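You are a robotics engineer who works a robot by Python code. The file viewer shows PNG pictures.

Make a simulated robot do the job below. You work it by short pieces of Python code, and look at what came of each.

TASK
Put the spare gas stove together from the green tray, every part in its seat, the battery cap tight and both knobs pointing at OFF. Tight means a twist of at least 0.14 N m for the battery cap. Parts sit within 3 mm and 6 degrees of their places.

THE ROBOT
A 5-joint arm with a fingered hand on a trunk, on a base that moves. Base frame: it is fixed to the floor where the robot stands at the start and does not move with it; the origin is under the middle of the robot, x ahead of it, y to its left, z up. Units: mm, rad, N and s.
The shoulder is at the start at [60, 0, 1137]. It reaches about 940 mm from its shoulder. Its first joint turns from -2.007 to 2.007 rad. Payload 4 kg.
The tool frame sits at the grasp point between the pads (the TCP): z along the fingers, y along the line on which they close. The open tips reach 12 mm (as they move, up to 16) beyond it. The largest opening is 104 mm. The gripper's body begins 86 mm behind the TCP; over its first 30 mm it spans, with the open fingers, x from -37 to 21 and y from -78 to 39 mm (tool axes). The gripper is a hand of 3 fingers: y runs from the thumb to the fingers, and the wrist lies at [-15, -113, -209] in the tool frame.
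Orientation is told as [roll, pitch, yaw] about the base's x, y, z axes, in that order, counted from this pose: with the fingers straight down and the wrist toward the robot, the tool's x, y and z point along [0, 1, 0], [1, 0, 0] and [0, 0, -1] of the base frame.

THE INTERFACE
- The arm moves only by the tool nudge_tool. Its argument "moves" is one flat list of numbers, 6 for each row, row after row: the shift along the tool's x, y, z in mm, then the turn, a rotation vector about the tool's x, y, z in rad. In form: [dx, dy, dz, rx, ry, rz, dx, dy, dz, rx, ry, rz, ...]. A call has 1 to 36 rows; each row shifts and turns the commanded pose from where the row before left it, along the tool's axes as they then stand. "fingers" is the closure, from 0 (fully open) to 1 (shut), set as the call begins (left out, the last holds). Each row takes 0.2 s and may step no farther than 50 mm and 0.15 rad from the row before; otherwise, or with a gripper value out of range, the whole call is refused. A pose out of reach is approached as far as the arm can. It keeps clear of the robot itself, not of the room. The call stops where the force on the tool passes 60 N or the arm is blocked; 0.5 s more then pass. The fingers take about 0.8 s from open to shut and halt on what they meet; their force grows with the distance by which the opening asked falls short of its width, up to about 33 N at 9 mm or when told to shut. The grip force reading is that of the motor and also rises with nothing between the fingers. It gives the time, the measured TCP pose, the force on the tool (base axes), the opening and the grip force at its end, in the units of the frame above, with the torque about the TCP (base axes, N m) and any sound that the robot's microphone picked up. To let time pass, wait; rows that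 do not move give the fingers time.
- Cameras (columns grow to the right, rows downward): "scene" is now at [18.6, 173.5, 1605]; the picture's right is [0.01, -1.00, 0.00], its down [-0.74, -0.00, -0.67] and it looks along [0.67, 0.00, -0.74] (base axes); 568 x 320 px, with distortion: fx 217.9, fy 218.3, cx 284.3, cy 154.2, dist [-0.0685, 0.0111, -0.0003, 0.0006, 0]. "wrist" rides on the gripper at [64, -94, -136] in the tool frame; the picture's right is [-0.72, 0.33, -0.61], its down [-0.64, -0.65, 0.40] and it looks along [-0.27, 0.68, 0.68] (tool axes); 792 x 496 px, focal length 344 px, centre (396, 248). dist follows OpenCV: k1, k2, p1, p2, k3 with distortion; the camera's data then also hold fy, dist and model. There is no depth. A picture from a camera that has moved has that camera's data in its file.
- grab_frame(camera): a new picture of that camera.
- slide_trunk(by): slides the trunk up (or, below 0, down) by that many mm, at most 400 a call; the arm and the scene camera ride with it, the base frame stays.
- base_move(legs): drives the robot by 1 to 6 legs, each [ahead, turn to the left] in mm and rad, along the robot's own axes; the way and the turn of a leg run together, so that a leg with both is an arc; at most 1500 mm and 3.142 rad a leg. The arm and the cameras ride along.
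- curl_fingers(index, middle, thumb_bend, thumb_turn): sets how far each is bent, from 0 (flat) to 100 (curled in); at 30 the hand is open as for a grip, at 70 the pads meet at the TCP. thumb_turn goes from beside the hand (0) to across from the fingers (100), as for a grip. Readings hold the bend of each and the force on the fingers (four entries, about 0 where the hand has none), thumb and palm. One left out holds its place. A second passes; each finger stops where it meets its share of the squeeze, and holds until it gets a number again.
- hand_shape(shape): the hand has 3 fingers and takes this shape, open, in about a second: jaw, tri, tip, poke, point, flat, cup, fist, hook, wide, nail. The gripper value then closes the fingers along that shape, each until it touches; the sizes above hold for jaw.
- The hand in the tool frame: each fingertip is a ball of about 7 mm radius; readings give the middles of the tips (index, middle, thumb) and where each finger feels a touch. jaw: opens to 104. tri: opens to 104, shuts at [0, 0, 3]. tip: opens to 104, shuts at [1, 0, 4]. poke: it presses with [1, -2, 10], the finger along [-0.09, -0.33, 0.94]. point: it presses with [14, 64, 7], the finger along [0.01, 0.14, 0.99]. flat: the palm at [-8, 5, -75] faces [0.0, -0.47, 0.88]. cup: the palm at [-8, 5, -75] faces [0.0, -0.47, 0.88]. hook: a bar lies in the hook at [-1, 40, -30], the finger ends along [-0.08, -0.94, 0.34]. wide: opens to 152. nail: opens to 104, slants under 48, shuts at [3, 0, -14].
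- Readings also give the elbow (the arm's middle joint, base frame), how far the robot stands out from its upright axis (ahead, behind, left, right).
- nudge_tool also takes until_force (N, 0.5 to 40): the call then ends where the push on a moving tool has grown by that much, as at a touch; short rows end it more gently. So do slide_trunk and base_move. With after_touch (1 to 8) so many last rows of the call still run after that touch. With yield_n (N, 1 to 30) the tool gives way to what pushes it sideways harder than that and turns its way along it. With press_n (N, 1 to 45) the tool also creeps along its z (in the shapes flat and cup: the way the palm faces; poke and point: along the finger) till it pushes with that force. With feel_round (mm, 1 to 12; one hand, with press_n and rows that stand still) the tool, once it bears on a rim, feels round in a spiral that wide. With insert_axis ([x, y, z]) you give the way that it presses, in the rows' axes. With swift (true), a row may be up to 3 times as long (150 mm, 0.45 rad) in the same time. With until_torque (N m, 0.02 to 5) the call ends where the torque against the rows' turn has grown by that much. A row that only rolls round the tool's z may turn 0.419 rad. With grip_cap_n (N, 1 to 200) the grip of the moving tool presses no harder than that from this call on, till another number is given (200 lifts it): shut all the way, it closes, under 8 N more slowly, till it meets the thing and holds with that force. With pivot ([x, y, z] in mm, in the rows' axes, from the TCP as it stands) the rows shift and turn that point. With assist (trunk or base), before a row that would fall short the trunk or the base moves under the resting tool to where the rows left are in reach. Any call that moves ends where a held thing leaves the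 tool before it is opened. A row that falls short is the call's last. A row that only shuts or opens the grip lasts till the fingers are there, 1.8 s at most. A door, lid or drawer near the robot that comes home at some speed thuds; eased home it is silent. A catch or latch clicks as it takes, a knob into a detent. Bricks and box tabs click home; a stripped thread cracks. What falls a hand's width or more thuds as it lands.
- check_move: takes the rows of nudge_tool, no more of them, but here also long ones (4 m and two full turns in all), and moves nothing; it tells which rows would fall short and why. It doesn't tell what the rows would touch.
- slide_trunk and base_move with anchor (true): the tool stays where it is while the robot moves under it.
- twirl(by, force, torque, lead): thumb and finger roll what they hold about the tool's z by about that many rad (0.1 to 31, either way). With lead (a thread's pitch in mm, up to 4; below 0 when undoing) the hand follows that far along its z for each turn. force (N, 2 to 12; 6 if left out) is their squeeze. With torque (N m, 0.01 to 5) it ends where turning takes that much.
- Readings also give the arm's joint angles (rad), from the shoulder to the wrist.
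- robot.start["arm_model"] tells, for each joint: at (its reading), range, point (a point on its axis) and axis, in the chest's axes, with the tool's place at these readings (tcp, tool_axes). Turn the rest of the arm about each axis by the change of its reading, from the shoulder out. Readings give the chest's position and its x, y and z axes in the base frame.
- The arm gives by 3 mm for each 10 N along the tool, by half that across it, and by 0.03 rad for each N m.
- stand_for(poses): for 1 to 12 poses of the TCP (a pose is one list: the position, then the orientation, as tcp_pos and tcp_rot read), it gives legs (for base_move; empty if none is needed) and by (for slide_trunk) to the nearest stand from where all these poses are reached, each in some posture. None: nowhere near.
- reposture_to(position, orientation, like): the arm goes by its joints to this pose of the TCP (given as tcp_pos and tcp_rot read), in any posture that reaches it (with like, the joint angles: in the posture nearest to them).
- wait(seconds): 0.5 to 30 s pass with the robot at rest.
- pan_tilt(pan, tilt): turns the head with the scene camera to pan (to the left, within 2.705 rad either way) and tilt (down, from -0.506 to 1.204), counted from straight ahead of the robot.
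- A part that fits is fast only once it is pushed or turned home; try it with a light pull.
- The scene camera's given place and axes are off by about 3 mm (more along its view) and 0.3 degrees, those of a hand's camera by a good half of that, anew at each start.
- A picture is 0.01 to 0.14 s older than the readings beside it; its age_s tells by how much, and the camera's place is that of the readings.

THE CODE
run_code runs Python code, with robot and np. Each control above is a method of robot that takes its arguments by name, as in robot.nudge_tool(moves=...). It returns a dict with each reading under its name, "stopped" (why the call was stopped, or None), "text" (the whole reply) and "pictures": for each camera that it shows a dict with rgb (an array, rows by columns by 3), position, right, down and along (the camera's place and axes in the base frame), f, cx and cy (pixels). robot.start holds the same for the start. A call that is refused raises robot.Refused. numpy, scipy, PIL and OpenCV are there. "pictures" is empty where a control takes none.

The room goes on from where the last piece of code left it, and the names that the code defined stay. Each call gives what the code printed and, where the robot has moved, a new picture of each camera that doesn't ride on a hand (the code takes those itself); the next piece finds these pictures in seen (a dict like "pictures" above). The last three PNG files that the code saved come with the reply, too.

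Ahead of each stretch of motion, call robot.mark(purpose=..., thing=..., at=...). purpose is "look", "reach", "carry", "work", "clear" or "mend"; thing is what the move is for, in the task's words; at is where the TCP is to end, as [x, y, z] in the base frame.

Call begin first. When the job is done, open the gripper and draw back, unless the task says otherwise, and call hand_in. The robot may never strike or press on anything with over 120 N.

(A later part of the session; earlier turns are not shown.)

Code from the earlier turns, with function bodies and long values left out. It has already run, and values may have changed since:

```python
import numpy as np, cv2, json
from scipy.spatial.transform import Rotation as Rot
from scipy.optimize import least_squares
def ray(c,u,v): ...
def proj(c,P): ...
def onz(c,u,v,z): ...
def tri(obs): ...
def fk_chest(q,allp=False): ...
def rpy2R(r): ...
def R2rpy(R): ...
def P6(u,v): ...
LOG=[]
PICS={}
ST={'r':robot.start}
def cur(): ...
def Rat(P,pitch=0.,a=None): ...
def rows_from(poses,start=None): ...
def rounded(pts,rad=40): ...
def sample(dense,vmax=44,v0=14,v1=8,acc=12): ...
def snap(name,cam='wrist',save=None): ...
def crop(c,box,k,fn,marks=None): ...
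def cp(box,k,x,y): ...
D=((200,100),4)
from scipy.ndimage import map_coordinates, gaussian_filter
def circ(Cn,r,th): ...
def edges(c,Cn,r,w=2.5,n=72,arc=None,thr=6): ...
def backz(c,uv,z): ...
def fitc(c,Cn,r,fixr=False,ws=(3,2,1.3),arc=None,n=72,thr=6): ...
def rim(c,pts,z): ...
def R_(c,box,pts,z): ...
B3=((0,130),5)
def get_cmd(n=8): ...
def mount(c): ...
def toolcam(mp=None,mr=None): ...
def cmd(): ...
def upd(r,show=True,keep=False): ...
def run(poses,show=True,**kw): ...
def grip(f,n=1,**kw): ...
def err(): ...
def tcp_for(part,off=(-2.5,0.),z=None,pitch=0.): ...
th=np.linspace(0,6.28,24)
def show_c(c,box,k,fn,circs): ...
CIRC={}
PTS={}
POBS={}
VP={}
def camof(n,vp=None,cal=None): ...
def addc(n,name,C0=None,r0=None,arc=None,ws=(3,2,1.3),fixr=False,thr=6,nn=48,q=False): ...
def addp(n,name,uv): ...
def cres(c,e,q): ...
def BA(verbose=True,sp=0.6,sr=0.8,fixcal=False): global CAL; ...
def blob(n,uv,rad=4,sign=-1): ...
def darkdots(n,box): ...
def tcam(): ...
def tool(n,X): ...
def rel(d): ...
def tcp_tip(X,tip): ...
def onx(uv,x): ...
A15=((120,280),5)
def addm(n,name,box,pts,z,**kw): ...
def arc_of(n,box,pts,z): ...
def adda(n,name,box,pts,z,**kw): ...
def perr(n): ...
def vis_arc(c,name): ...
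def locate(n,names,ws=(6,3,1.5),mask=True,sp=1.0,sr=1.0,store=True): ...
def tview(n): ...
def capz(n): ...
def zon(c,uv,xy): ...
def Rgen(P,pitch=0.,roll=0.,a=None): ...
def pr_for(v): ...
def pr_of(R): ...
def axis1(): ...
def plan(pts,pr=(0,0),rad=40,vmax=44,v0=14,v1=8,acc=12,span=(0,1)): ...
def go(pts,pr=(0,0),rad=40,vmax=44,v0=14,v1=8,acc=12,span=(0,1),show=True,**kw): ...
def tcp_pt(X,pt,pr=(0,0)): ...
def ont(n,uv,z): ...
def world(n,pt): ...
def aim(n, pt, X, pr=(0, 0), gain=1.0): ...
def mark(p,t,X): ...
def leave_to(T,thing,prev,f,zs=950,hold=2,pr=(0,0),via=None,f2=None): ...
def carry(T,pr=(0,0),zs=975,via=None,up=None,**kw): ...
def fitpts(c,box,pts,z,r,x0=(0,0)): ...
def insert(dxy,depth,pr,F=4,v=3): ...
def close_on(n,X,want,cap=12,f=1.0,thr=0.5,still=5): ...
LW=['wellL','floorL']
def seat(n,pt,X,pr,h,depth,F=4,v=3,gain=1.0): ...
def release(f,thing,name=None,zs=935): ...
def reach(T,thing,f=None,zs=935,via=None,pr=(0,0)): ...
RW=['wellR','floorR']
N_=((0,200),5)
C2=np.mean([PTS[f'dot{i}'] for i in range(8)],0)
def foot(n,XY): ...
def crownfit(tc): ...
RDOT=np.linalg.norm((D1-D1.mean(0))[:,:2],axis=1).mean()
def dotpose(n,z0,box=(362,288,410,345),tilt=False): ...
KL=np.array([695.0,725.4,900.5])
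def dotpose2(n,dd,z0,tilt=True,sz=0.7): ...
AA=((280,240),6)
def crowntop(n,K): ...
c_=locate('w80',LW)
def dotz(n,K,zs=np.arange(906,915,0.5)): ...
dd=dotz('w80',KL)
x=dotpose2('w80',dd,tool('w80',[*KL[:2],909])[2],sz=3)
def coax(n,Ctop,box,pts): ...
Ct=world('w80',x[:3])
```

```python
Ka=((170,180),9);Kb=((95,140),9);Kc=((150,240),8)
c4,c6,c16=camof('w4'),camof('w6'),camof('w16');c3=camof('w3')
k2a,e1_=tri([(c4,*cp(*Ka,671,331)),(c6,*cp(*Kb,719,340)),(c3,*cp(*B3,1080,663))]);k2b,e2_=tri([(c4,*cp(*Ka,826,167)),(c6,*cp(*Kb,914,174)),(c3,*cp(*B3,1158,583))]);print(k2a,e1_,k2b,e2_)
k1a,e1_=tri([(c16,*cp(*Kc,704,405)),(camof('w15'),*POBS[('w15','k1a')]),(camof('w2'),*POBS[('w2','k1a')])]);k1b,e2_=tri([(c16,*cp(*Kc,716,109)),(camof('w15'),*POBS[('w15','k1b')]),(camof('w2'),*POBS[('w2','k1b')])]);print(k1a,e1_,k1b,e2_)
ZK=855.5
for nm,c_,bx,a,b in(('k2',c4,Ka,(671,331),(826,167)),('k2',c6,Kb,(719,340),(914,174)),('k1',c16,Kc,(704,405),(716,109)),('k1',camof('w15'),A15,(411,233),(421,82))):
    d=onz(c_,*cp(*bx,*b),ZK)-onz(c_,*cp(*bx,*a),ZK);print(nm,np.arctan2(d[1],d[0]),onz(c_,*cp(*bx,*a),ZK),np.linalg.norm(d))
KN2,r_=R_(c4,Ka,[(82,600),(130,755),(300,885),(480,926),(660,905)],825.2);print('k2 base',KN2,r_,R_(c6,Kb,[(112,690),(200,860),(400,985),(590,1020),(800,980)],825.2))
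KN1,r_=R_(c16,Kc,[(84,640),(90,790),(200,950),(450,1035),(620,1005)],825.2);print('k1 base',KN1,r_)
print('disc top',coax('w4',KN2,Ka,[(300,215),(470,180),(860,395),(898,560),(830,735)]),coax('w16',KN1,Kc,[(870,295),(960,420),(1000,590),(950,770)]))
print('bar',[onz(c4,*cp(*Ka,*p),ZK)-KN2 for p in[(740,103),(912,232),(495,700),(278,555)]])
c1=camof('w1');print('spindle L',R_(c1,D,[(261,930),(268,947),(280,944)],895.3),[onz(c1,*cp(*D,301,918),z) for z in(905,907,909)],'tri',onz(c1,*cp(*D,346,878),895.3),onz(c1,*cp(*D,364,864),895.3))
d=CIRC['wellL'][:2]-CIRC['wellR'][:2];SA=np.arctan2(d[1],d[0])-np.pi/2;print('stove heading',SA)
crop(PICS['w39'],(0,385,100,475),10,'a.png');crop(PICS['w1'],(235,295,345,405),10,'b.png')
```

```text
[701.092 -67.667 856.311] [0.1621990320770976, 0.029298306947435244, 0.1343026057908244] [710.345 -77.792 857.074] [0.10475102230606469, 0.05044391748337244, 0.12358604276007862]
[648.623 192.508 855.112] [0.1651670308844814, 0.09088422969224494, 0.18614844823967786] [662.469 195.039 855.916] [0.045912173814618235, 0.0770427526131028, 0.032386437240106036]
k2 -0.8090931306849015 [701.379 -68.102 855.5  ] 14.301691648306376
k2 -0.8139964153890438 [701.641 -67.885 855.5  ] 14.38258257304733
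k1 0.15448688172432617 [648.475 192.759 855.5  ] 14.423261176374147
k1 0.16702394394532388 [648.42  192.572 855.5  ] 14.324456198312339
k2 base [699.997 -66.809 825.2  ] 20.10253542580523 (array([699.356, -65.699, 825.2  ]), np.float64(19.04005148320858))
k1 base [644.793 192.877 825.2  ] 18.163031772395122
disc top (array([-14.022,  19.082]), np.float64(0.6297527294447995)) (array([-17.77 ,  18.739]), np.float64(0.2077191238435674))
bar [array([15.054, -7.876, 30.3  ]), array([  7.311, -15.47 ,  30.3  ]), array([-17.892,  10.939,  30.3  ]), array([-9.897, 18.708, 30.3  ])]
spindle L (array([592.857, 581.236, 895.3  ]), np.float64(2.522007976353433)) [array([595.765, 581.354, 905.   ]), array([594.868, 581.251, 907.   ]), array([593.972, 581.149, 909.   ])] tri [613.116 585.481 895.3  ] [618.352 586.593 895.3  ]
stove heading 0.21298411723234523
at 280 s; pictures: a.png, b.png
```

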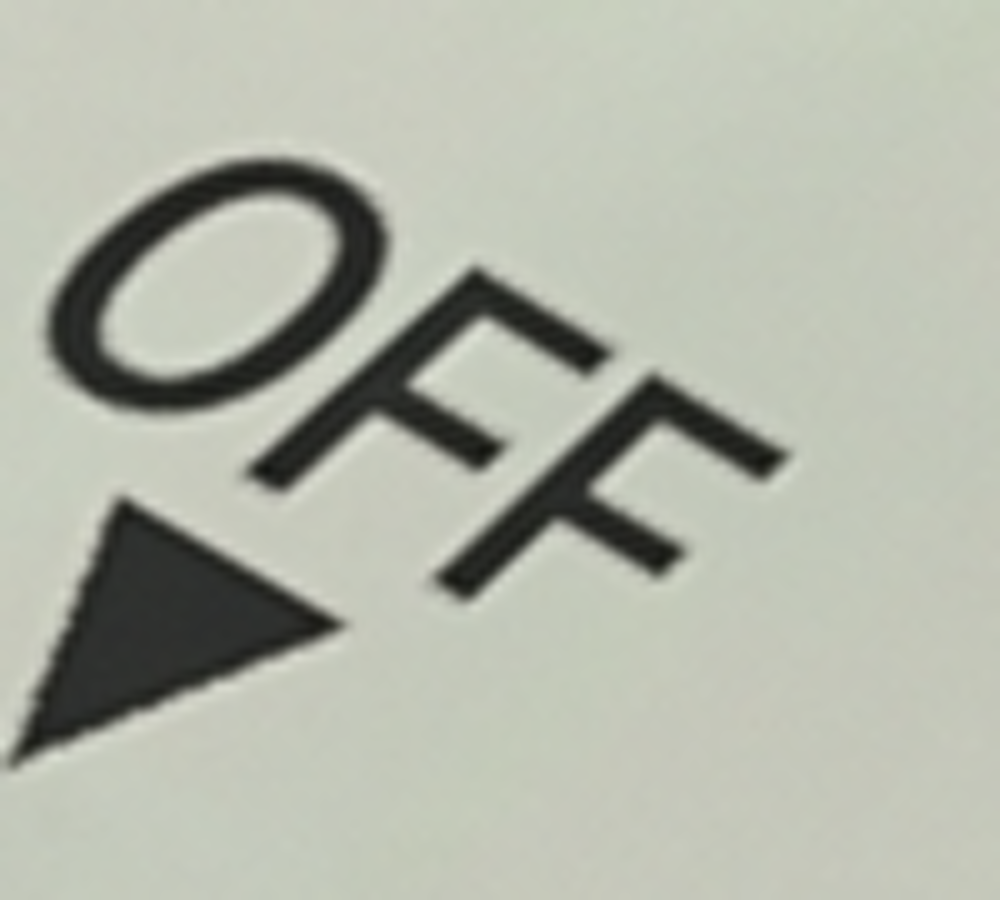

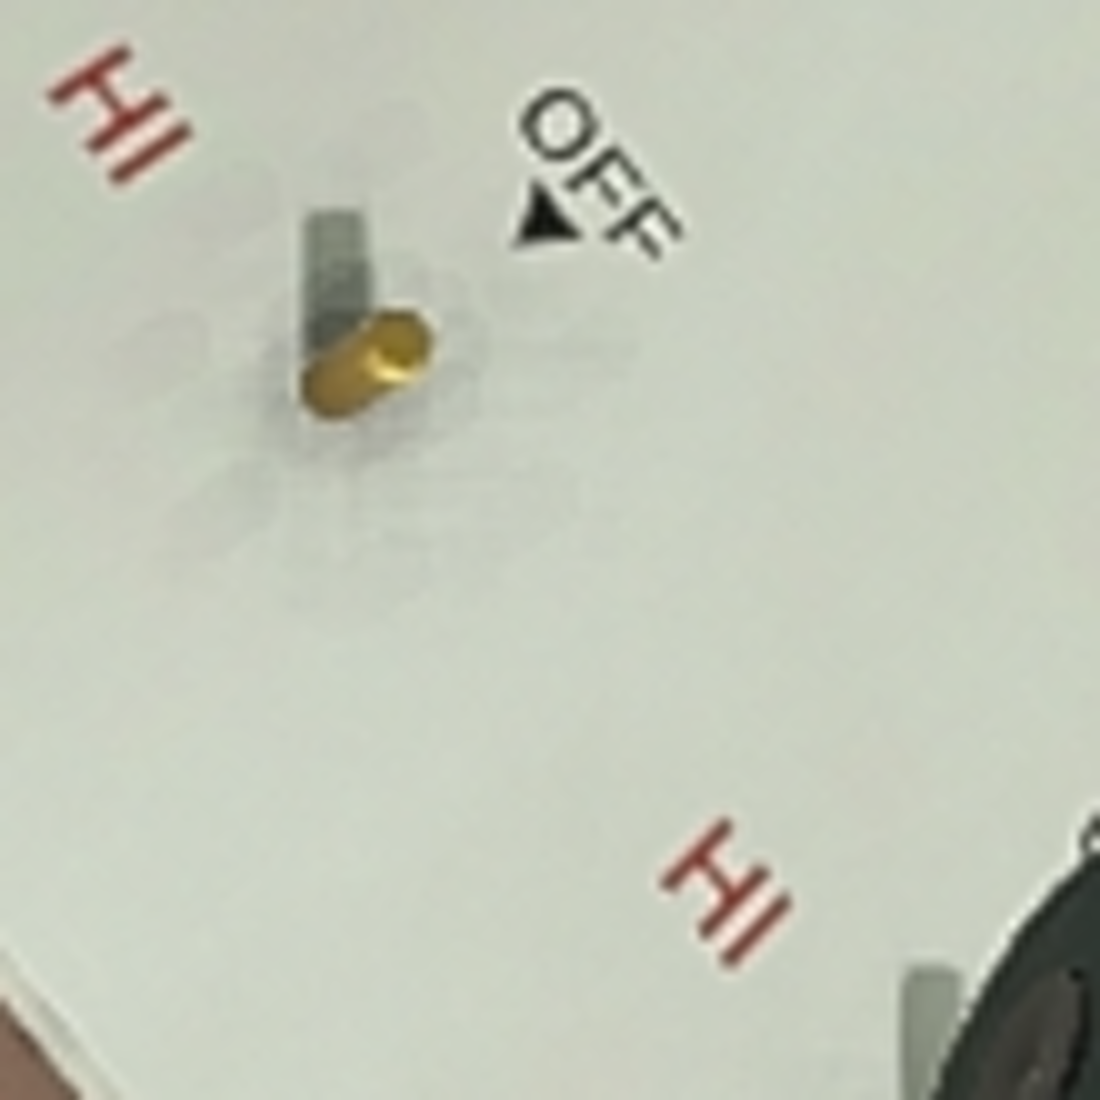

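```python
T=tcp_for(C2,off=(-0.2,0.8),z=844.8)
P,R=cmd();mark('reach','burner cap',T)
go([[P[0],P[1],945],[T[0],T[1],945],[T[0],T[1],900]],rad=[14,40],vmax=48,v0=10,v1=8)
upd(robot.hand_shape(shape='tip'),keep=True);LOG[-1]['cmd']=ST['cmd']
c=snap('w81',save='w.png')
def pnp(n,names,store=True,sp=1.0,sr=1.3,rad=3):
    c_=camof(n);uv=[blob(n,proj(c_,PTS[k])[0],rad+1) for k in names];uv=np.array(uv)
    f=lambda x:np.r_[(proj(camof(n,x),[PTS[k] for k in names])-uv).ravel()/0.25,x/np.array([sp]*3+[sr]*3)]
    o=least_squares(f,VP.get(n,np.zeros(6)),loss='soft_l1');VP[n]=o.x;print(n,o.x,np.sqrt(np.mean(o.fun**2)).round(2));return camof(n)
c_=camof('w81');crop(c,(280,280,420,400),7,'a.png',proj(c_,[PTS[f'dot{i}'] for i in range(8)]))
```

```text
t 284.5 pos [679.4, -19.9, 898.6] rot [0.0, 0.002, -0.68] F [1.0, 0.1, -0.3] T [-0.03, -0.02, 0.0] gap 48.0 gf 0.0 ff [0.0, 0.0, 0.0, 0.0, 0.0, 0.1] stop None
  extra {"joints allow a turn about the tool's z of": [0.0, 0.0]}
t 285.4 pos [679.1, -19.7, 898.7] rot [0.0, 0.002, -0.68] F [0.2, -0.1, 0.0] T [-0.01, -0.01, 0.03] gap 92.6 gf 0.0 ff [0.0, 0.0, 0.0, 0.1, 0.0, 0.0] stop None
at 285 s; pictures: scene, w.png, a.png
```

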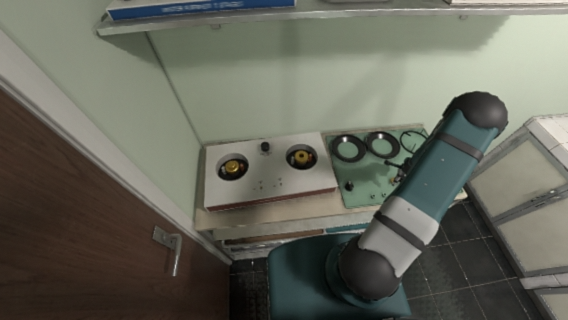

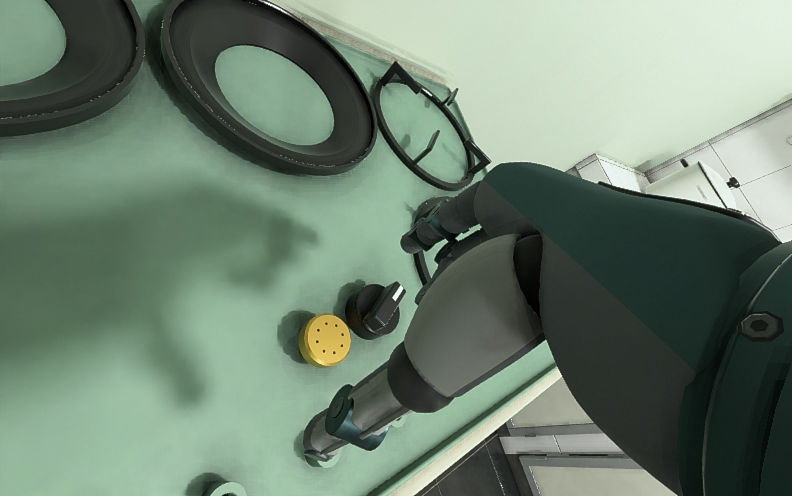

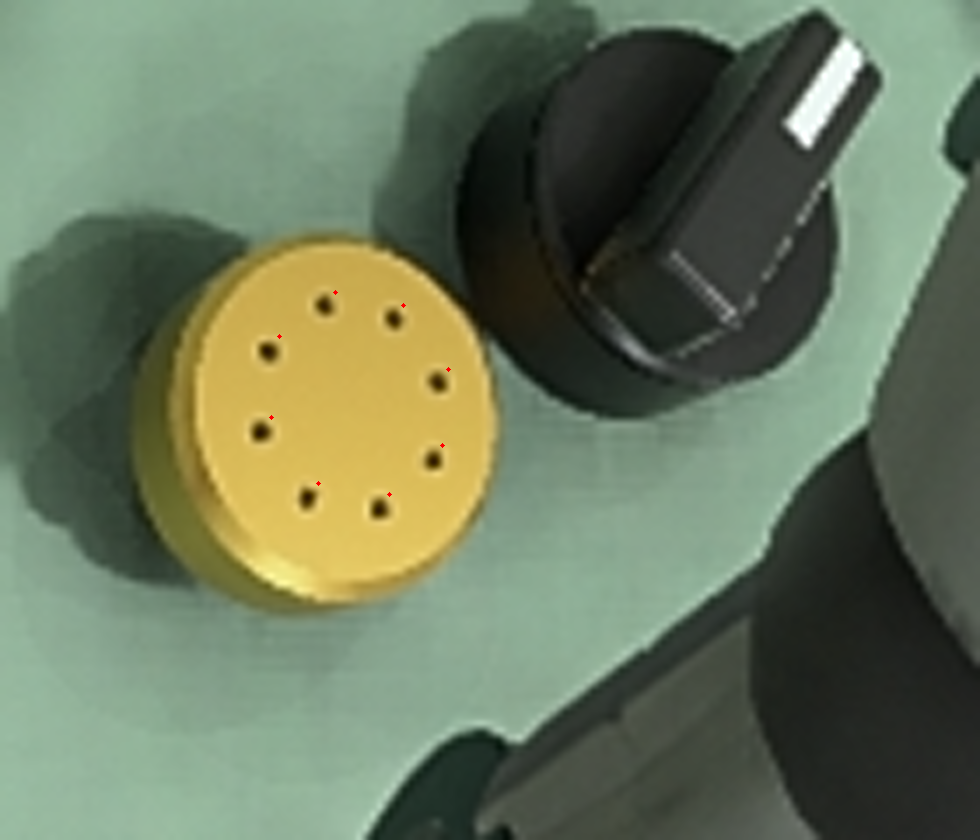

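```python
pnp('w81',[f'dot{i}' for i in range(8)]);print(perr('w81'))
T=tcp_for(C2,off=(-0.2,0.8),z=844.8)-perr('w81')*0.6
go([T+[0,0,25],T],rad=10,vmax=12,v0=6,v1=6,acc=4,fingers=0.575)
c=snap('w82');x=dotpose('w82',-1.3);crop(c,(320,250,460,380),7,'a.png');print(ST['r']['fingertips'])
```

```text
w81 [ 1.118 -1.043  0.311 -0.045 -0.099  0.013] 0.47
[ 0.604 -1.377 -0.989]
t 289.0 pos [679.1, -18.0, 845.3] rot [0.002, 0.004, -0.679] F [0.0, 0.3, 0.0] T [-0.03, -0.02, -0.03] gap 43.3 gf 0.1 ff [0.0, 0.0, 0.0, 0.0, 0.0, 0.0] stop None
  extra {"joints allow a turn about the tool's z of": [0.0, 0.0]}
w82 dots 7 [-0.725 -0.995 -1.299 -0.062 -0.     0.   ] rms 0.76
[[-0.1, 29.7, 3.1], [-9.6, -4.5, -46.8], [0.5, -30.1, 2.8]]
at 289 s; pictures: scene, a.png
```

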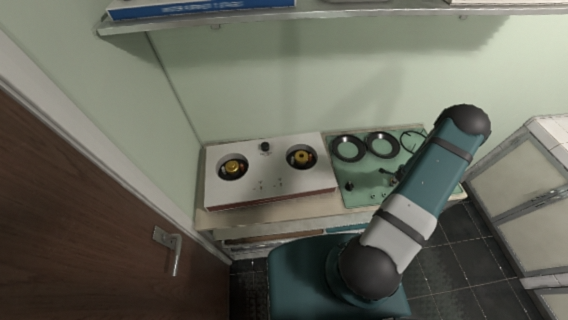

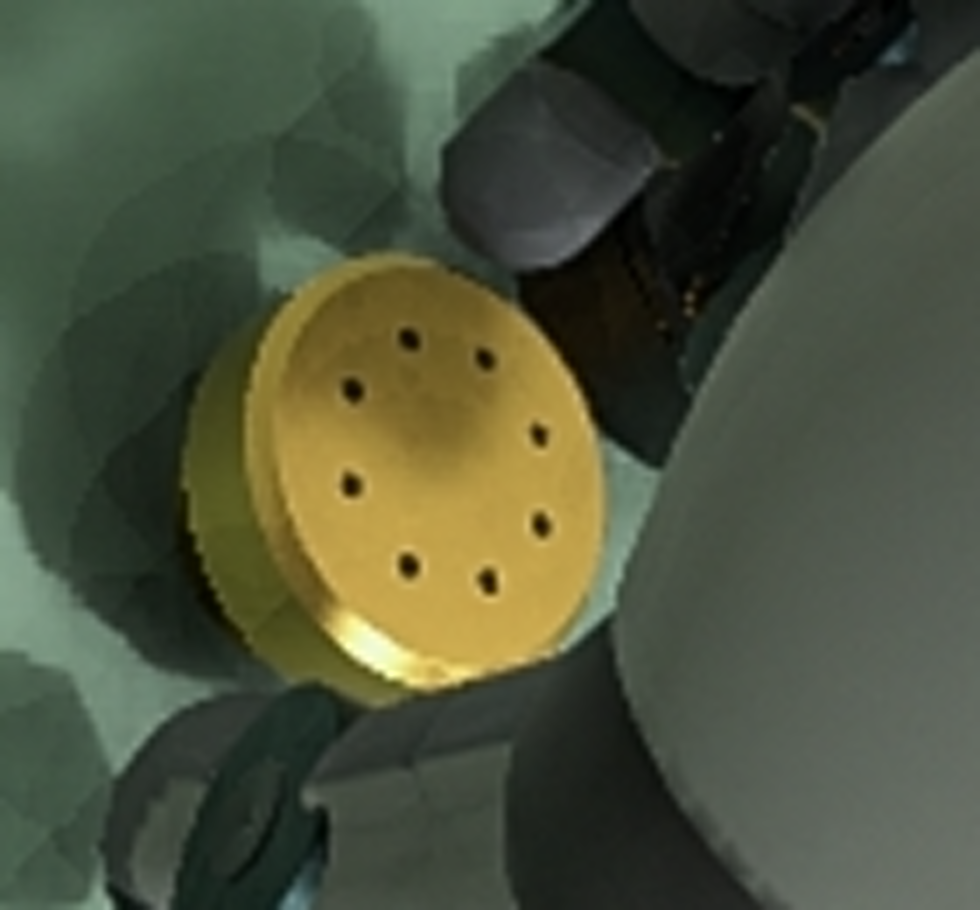

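```python
close_on('w82',world('w82',x[:3]),[0.3,-0.7,-1.6],cap=12)
c=snap('w83');x=dotpose('w83',-1.5,tilt=True);ff=ST['r']['finger forces']
KR=np.array([763.0,412.5,901.0])
if ff[4]>3 and ff[0]>3 and ST['r']['finger_gap']>20:
    T=tcp_pt(KR+[0,0,7],[*x[:2],x[2]+21.2]);mark('carry','burner cap',[T[0],T[1],912])
    carry(T,zs=950)
    c=snap('w84',save='w.png');c_=locate('w84',RW,mask=True);crop(c,(280,240,460,420),6,'a.png')
    k=crowntop('w84',KR);print(k)
```

```text
shift [-0.874 -0.611 -0.302]
t 290.7 pos [677.8, -19.9, 844.8] rot [0.0, 0.003, -0.681] F [-0.5, -0.9, 0.1] T [0.02, 0.01, -0.04] gap 29.9 gf 12.4 ff [9.9, 0.1, 0.0, 0.0, 9.9, 0.0] stop None
  extra {'mean force': [0.06, 0.12, 0.3], 'touch': [[0.3, 17.2, 3.2], None, [-0.2, -14.6, 3.1]], "joints allow a turn about the tool's z of": [0.0, 0.0]}
  tips [[0.2, 21.0, 2.7], [-9.4, -4.9, -54.7], [0.5, -20.9, 3.5]]
w83 dots 6 [ 0.407  0.325 -1.62  -0.082 -0.    -0.008] rms 0.43
t 294.3 pos [763.0, 412.6, 927.7] rot [0.004, 0.003, 0.176] F [-0.3, -0.1, -0.4] T [-0.03, 0.0, -0.01] gap 27.0 gf 12.6 ff [9.8, 0.1, 0.0, 0.0, 9.8, 0.0] stop None
  extra {'touch': [[0.2, 16.1, 3.7], None, [-0.5, -14.8, 3.4]], "joints allow a turn about the tool's z of": [0.0, 0.0]}
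w84 corr [-0.103  0.33   0.163  0.135 -1.201 -0.001] wellR:61/61 floorR:35/35 | true-cmd [0.144 0.888 0.283]
[764.205 412.271 899.5  ] 26.02 [764.269 412.204 896.5  ] 30.24
[763.559 412.546 900.5  ] 25.86 [763.634 412.475 897.5  ] 30.06
[762.913 412.822 901.5  ] 25.7 [763.    412.747 898.5  ] 29.88
[763.465 412.599 897.5  ]
at 294 s; pictures: scene, w.png, a.png
```

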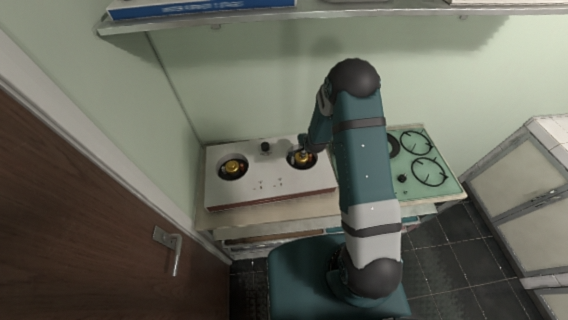

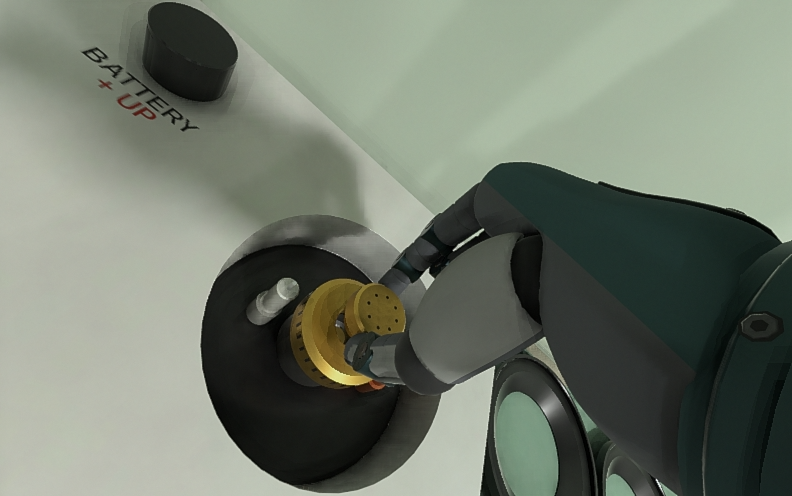

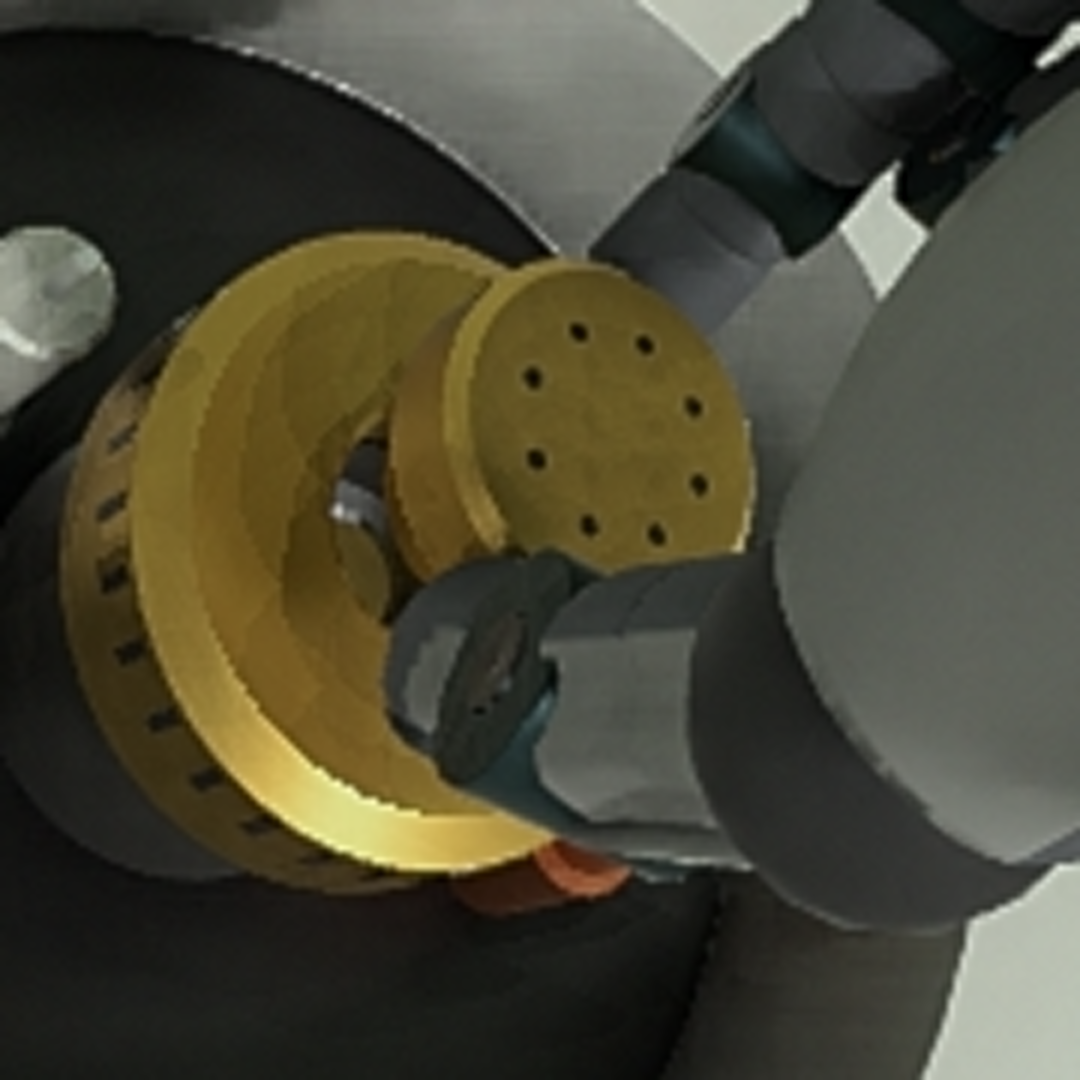

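```python
x=dotpose2('w84',[cp(*AA,*p) for p in[(579,332),(644,345),(693,407),(699,485),(656,533),(589,525),(537,459),(533,377)]],-1.6)
v=Rot.from_rotvec([x[4],x[5],0]).apply([0,0,1]);END=x[:3]+21.2*v;KR=np.array([763.3,412.65,901.0])
seat('w84',END,KR,pr_for(v)*0.7,2.5,11.5,F=4,v=2.5)
c=snap('w85');c_=locate('w85',RW);d=world('w85',END)-KR;print(d)
if d[2]<-7:
    release(0.52,'burner cap','w86');c_=locate('w86',RW)
    dd=dotz('w86',KR);x=dotpose2('w86',dd,tool('w86',[*KR[:2],911])[2],sz=3);print(world('w86',x[:3]),KR)
    crop(PICS['w86'],(280,240,460,420),6,'a.png',proj(c_,circ([*KR[:2],911],RDOT,th)))
c39=camof('w39');Xo=((0,385),10);tp=onz(c39,*cp(*Xo,8,768),895.3);tb=(onz(c39,*cp(*Xo,120,495),895.3)+onz(c39,*cp(*Xo,347,625),895.3))/2;print(tp,tb,np.arctan2(*(tb-tp)[[1,0]]))
Xp=((235,295),10);tl=onz(c1,*cp(*Xp,513,247),895.3);sl=R_(c1,Xp,[(300,385),(312,410),(335,420),(312,362)],895.3);print(tl,sl)
for z in(907,909,911,913):print(R_(c1,Xp,[(370,322),(403,309),(433,345),(405,384)],z))
```

```text
w84 dots 8 [ 0.553  0.381 -1.111 -0.114  0.004 -0.016] rms 0.86
t 296.8 pos [763.5, 411.8, 911.6] rot [0.01, -0.003, 0.164] F [0.3, -1.1, 1.3] T [0.02, -0.05, 0.0] gap 26.6 gf 11.8 ff [10.8, 0.0, 0.0, 0.1, 10.9, 0.0] stop stopped in row 9: the force on the tool changed by as much as was asked; the commanded pose now lies on the row's line, as far along as the tool got
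  extra {'touch': [[1.3, 17.0, 3.6], None, [-0.2, -15.4, 3.9]], "joints allow a turn about the tool's z of": [0.0, 0.0], 'stopped in row 9': "the force on the tool changed by as much as was asked; the commanded pose now lies on the row's line, as far along as the tool got"}
w85 corr [-0.681 -0.687  0.489 -0.349 -0.532  0.   ] wellR:61/62 floorR:30/30 | true-cmd None
[-0.182 -1.086 -8.993]
w86 corr [-0.672 -0.767  0.407 -0.44  -0.46   0.   ] wellR:61/62 floorR:31/31 | true-cmd [-0.337 -0.039 -0.189]
w86 dots 8 [ 0.921 -0.093  0.429 -0.125  0.001 -0.011] rms 0.58
[762.586 411.931 911.386] [763.3  412.65 901.  ]
[630.43  503.462 895.3  ] [635.948 504.734 895.3  ] 0.2264445673352415
[612.836 585.485 895.3  ] (array([593.311, 581.326, 895.3  ]), np.float64(2.8054383233780404))
(array([594.368, 581.401, 907.   ]), np.float64(3.085603138354854))
(array([593.474, 581.297, 909.   ]), np.float64(3.0636326337807693))
(array([592.581, 581.193, 911.   ]), np.float64(3.041662129041752))
(array([591.688, 581.09 , 913.   ]), np.float64(3.019691624326962))
at 298 s; pictures: scene, a.png
```

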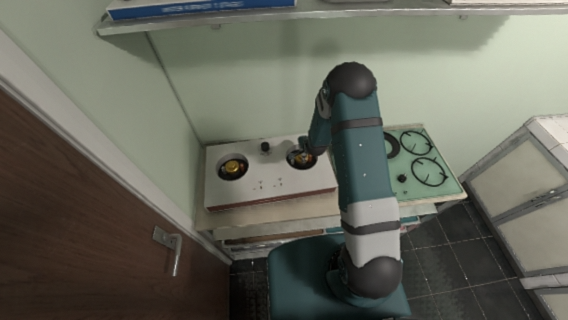

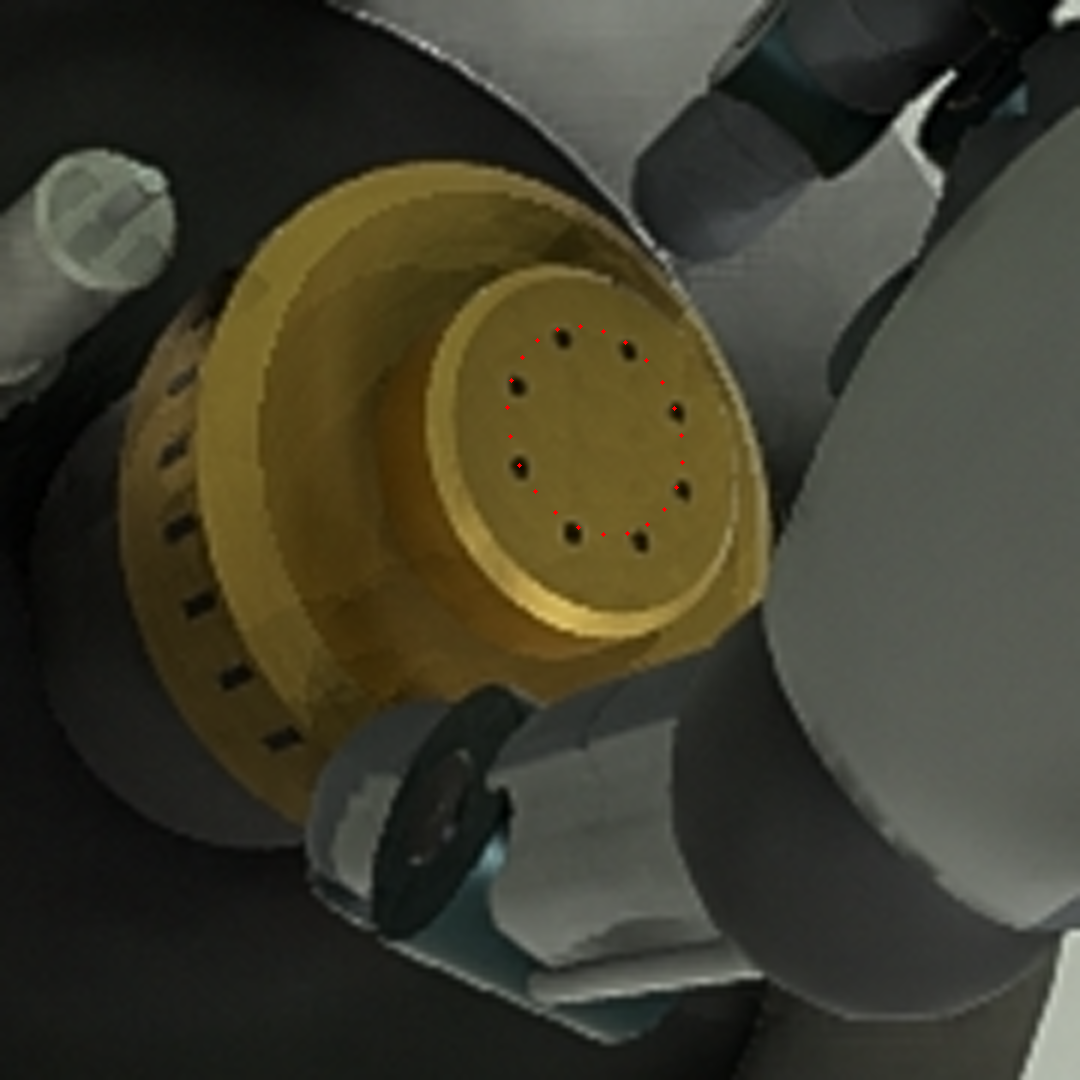

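```python
SPL=np.array([593.4,581.3,909.3]);SPR=np.array([610.9,499.3,909.3]);KN2=np.array([698.9,-65.3,824.9]);KN1=np.array([644.5,192.0,824.9])
reach(tcp_for(KN2,off=(0.2,-0.5),z=839.5),'knob',f=0.5,zs=940)
c=snap('w87',save='w.png');crop(c,(310,240,460,390),7,'a.png');print(ST['r']['fingertips'],cmd()[0])
```

```text
t 301.9 pos [698.7, -65.9, 839.2] rot [-0.002, -0.001, -0.717] F [-0.6, -0.1, 0.1] T [0.01, 0.01, -0.03] gap 51.6 gf 0.1 ff [0.0, 0.0, 0.0, 0.1, 0.0, 0.1] stop None
  extra {"joints allow a turn about the tool's z of": [0.0, 0.0]}
[[-0.5, 32.5, 4.0], [-9.4, -3.9, -47.3], [0.7, -33.7, 3.3]] [699.144 -65.78  839.5  ]
at 302 s; pictures: scene, w.png, a.png
```

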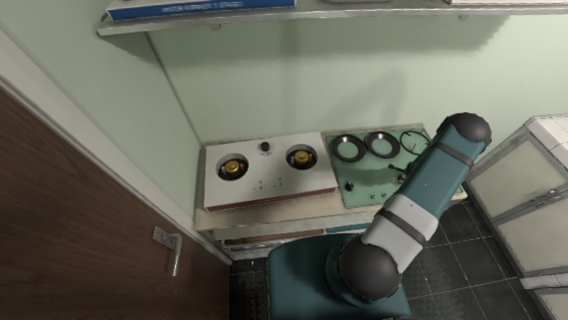

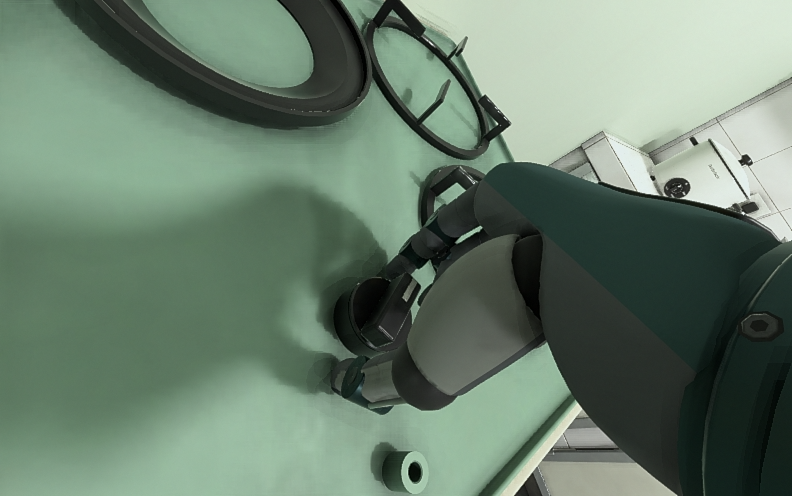

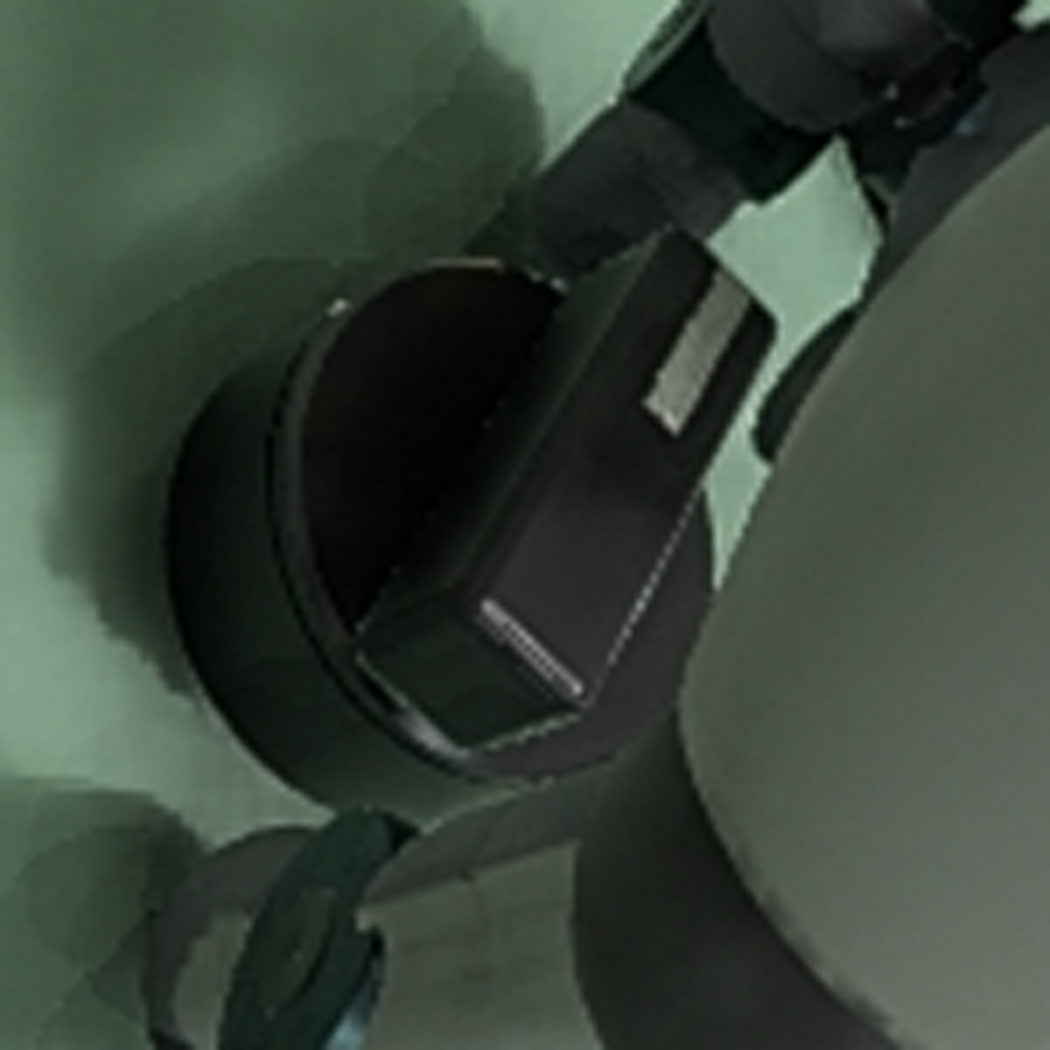

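```python
def stripe(c,guess,z,size=16,step=0.2):
    # rectify the plane z round guess, find the bright stripe
    xs=np.arange(-size,size,step);Xg,Yg=np.meshgrid(xs+guess[0],xs+guess[1]);p=proj(c,np.c_[Xg.ravel(),Yg.ravel(),np.full(Xg.size,z)])
    g=map_coordinates(c['rgb'].astype(float).mean(2),[p[:,1],p[:,0]],order=1).reshape(Xg.shape);best=None
    for t in np.arange(45,230,6):
        k,lab,st,ce=cv2.connectedComponentsWithStats((g>t).astype(np.uint8))
        for i in range(1,k):
            A_=st[i,4]*step**2
            if not 35<A_<85: continue
            Q=np.c_[Xg[lab==i],Yg[lab==i]];w_,v_=np.linalg.eigh(np.cov(Q.T));L,Wd=np.sqrt(12*w_[1]),np.sqrt(12*w_[0]);sc=abs(L-14.2)/2+abs(Wd-3.8)+abs(A_/(L*Wd)-1)*10
            if best is None or sc<best[0]:best=(sc,Q.mean(0),v_[:,1],L,Wd)
    return best
def knobpose(n,zb,guess=(0,0),ang=0.):
    # tool frame; angle counted like the base yaw, from tool y toward tool x
    tc=tview(n);b=fitc(tc,[*guess,zb],18.9,fixr=True,arc=(-1.1,0.3),n=30,ws=(5,3,1.3),thr=3)
    s_=stripe(tc,b[0][:2]+11*np.array([np.sin(ang),np.cos(ang)]),zb-30.6);d=s_[2]*np.sign((s_[1]-b[0][:2])@s_[2])
    a=np.arctan2(d[0],d[1]);print(n,'base',b[0],round(b[3],2),len(b[2]),'stripe',s_[1],'L,W',round(s_[3],1),round(s_[4],1),'centre from stripe',s_[1]-11*d,'angle',round(a,3))
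    return b[0],a,np.r_[s_[1]-11*d,zb-30.6]
tc=tview('w87');print(R_(tc,((310,240),7),[(235,372),(185,440),(166,540),(190,665),(260,765),(330,808)],14.4))
b,a,t_=knobpose('w87',14.4)
for nm,Sp in(('L',SPL),('R',SPR)):print(nm,'wanted angle in hand',SA-R2rpy(Rgen(Sp))[2])
for n in('w15','w16','w24'):
    s_=stripe(camof(n),[655,194],855.5);f=fitc(camof(n),[644.5,192,825.2],18.9,arc=(1.8,3.9),n=30,ws=(3,1.3),thr=3);print(n,s_,f[:2])
```

```text
(array([ 0.679, -0.45 , 14.4  ]), np.float64(18.771721401531753))
w87 base [ 0.691 -0.253 14.4  ] 0.04 30 stripe [-0.757  9.422] L,W 13.6 3.0 centre from stripe [ 0.41  -1.516] angle -0.106
L wanted angle in hand -0.4367046212030625
R wanted angle in hand -0.24961252528467526
w15 (np.float64(0.4971380344221399), array([655.485, 193.854]), array([-0.987, -0.161]), np.float64(14.933347032174213), np.float64(3.6891785149420215)) (array([645.513, 192.351, 825.2  ]), np.float64(18.784819974226767))
w16 (np.float64(0.5067581733683029), array([655.644, 193.879]), array([-0.988, -0.157]), np.float64(14.748687653588469), np.float64(3.5687246410226656)) (array([645.765, 192.478, 825.2  ]), np.float64(19.048126389315563))
w24 (np.float64(0.6276737597131437), array([655.658, 193.94 ]), array([-0.987, -0.162]), np.float64(14.597550705574196), np.float64(3.3808377338135838)) (array([646.536, 192.753, 825.2  ]), np.float64(20.007719142192027))
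at 302 s; pictures: none, as the robot has not moved
```

```python
c=snap('w88',save='a.png');s=snap('s88','scene');crop(s,(0,0,568,320),2,'b.png')
print(knobpose('w88',14.4,(0.7,-0.3),-0.1))
print(ST['r']['text'])
print(cmd())
```

```text
w88 base [ 0.688 -0.247 14.4  ] 0.04 30 stripe [-0.752  9.388] L,W 13.5 3.0 centre from stripe [ 0.391 -1.553] angle -0.104
(array([ 0.688, -0.247, 14.4  ]), np.float64(-0.10410311105432377), array([  0.391,  -1.553, -16.2  ]))
time: 301.9
tcp_pos: [698.7, -65.9, 839.2]
tcp_rot: [-0.002, -0.001, -0.717]
contact_force: [-0.6, -0.1, 0.1]
wrist_torque: [0.01, 0.01, -0.03]
finger_gap: 51.6
grasp_force: 0.1
shape: tip
bend: [50.0, 93.0, 50.0, 100.0]
finger forces: [0.0, 0.0, 0.0, 0.1, 0.0, 0.1]
fingertips: [[-0.5, 32.5, 4.0], [-9.4, -3.9, -47.3], [0.7, -33.7, 3.3]]
joint angles: [0.862, 1.138, 0.0, 1.702, 0.0, -0.344, -0.003]
elbow: [495.3, 92.2, 1378.6]
joints allow a turn about the tool's z of: [0.0, 0.0]
trunk travel left (down, up): [-781.0, 209.0]
robot x, y, heading: [193.8, 299.5, 0.143]
stands out: [491.0, 286.0, 326.0, 476.0]
chest position: [195.1, 295.5, 1267.6]
chest axes: [[0.99, 0.1414, 0.0], [-0.1414, 0.99, 0.0], [0.0, 0.0, 1.0]]
head pan, tilt: [-0.099, 0.949]
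(array([699.144, -65.78 , 839.5  ]), array([[ 0.659,  0.752,  0.   ],
       [ 0.752, -0.659,  0.   ],
       [ 0.   ,  0.   , -1.   ]]))
at 302 s; pictures: a.png, b.png
```

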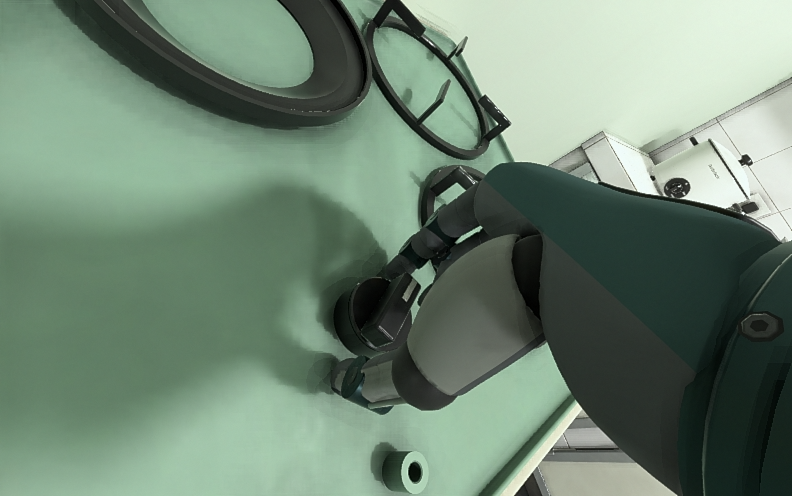

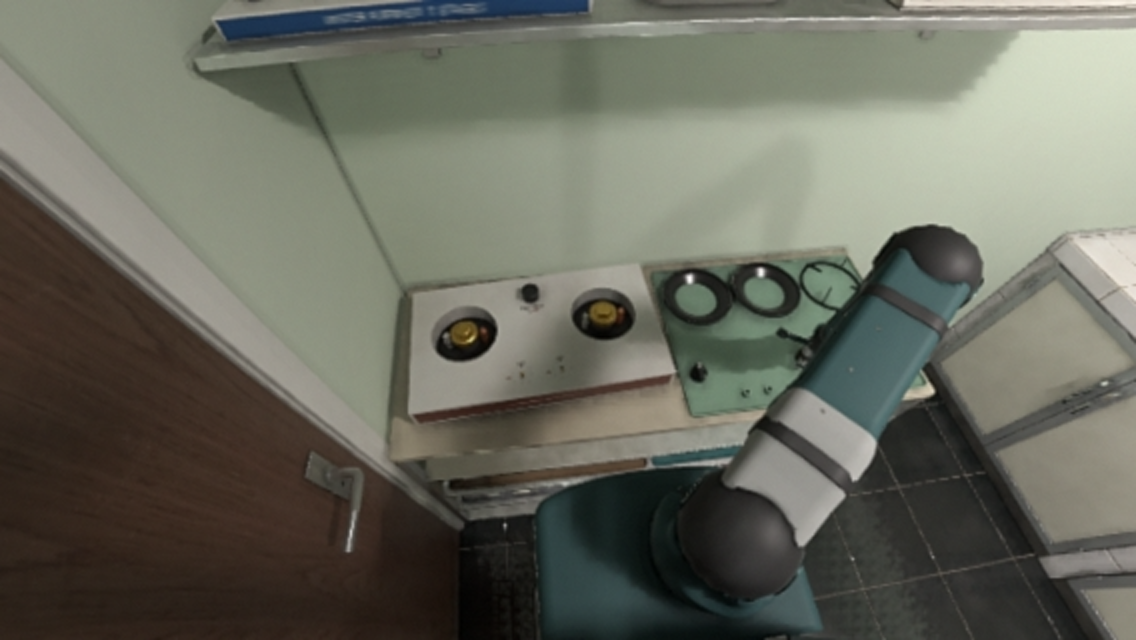

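```python
mark('work','knob',cmd()[0])
r=upd(robot.twirl(by=0.15,force=4),keep=True);print(r['fingertips'],r['bend']);print(r['text'][:300])
c=snap('w89');crop(c,(290,220,480,430),4,'a.png')
print(knobpose('w89',14.4,(0.7,-0.3),-0.25))
```

```text
t 307.1 pos [698.8, -65.8, 839.3] rot [-0.002, -0.001, -0.717] F [0.0, 0.3, 0.6] T [0.01, 0.0, -0.02] gap 37.8 gf 0.1 ff [0.0, 0.0, 0.1, 0.0, 0.0, 0.1] stop None
  extra {'mean force': [0.02, 0.06, -0.07], 'fingers rolled': 0.14, 'strokes': 1}
[[9.5, 25.7, 3.7], [-8.9, -2.1, -47.0], [-8.8, -28.1, 3.0]] [55.0, 93.0, 58.0, 100.0]
time: 307.1
tcp_pos: [698.8, -65.8, 839.3]
tcp_rot: [-0.002, -0.001, -0.717]
contact_force: [0.0, 0.3, 0.6]
mean force: [0.02, 0.06, -0.07]
wrist_torque: [0.01, 0.0, -0.02]
finger_gap: 37.8
grasp_force: 0.1
shape: tip
bend: [55.0, 93.0, 58.0, 100.0]
finger forces: [0.0, 0.0, 0.1, 0.0, 0.0, 0.1]
fing
w89 base [ 0.33  -1.254 14.4  ] 0.04 30 stripe [-2.444  7.698] L,W 12.9 3.1 centre from stripe [ 0.402 -2.927] angle -0.262
(array([ 0.33 , -1.254, 14.4  ]), np.float64(-0.26171417964691873), array([  0.402,  -2.927, -16.2  ]))
at 307 s; pictures: scene, a.png
```

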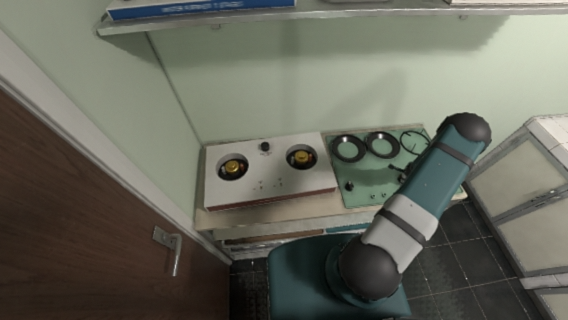

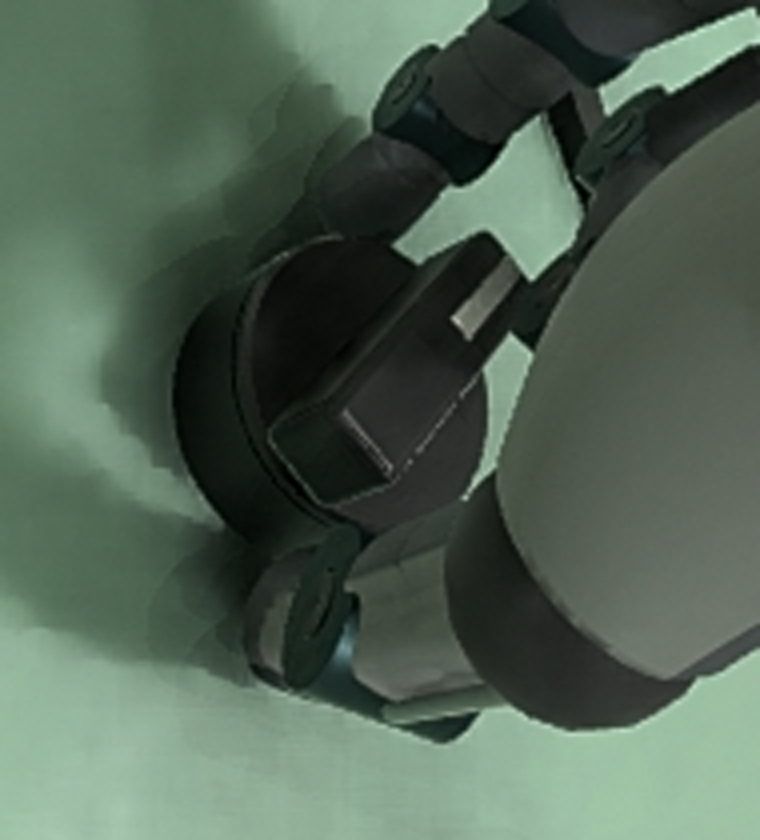

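```python
mark('reach','knob',cmd()[0])
grip(0.53)
c=snap('w90');b,a,t=knobpose('w90',14.4,(0.3,-1.2),-0.26)
if np.linalg.norm(b[:2]-[0.3,-0.9])<1.2:
    grip(1.0,grip_cap_n=16)
    c=snap('w91');print(knobpose('w91',14.4,(0.3,-1.0),-0.26))
crop(c,(290,220,480,430),4,'a.png');
```

```text
t 307.8 pos [698.8, -65.8, 839.3] rot [-0.002, -0.001, -0.717] F [-0.5, 0.3, -0.3] T [-0.02, 0.01, 0.02] gap 47.0 gf 0.0 ff [0.0, 0.0, 0.0, 0.0, 0.0, 0.1] stop None
  extra {'mean force': [-0.16, 0.17, -0.13], "joints allow a turn about the tool's z of": [0.0, 0.0]}
  tips [[0.2, 31.3, 3.4], [-8.9, -2.1, -47.0], [-0.7, -33.0, 3.3]]
w90 base [ 0.303 -1.253 14.4  ] 0.05 30 stripe [-2.482  7.297] L,W 12.0 3.0 centre from stripe [ 0.839 -3.19 ] angle -0.307
t 309.1 pos [698.8, -65.8, 839.2] rot [-0.002, -0.001, -0.717] F [-0.1, 0.7, -0.2] T [0.04, -0.02, -0.01] gap 30.9 gf 15.9 ff [14.8, 0.0, 0.0, 0.1, 14.8, 0.0] stop None
  extra {'mean force': [0.11, -0.21, -0.1], 'touch': [[0.8, 19.1, 3.8], None, [-0.3, -18.2, 3.0]], "joints allow a turn about the tool's z of": [0.0, 0.0]}
  tips [[0.4, 21.6, 4.1], [-8.3, -3.3, -52.1], [-0.1, -22.9, 3.0]]
w91 base [ 0.45   0.461 14.4  ] 0.04 30 stripe [-2.61   9.929] L,W 12.7 3.3 centre from stripe [ 0.129 -0.724] angle -0.252
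(array([ 0.45 ,  0.461, 14.4  ]), np.float64(-0.25163178760414967), array([  0.129,  -0.724, -16.2  ]))
at 309 s; pictures: scene, a.png
```

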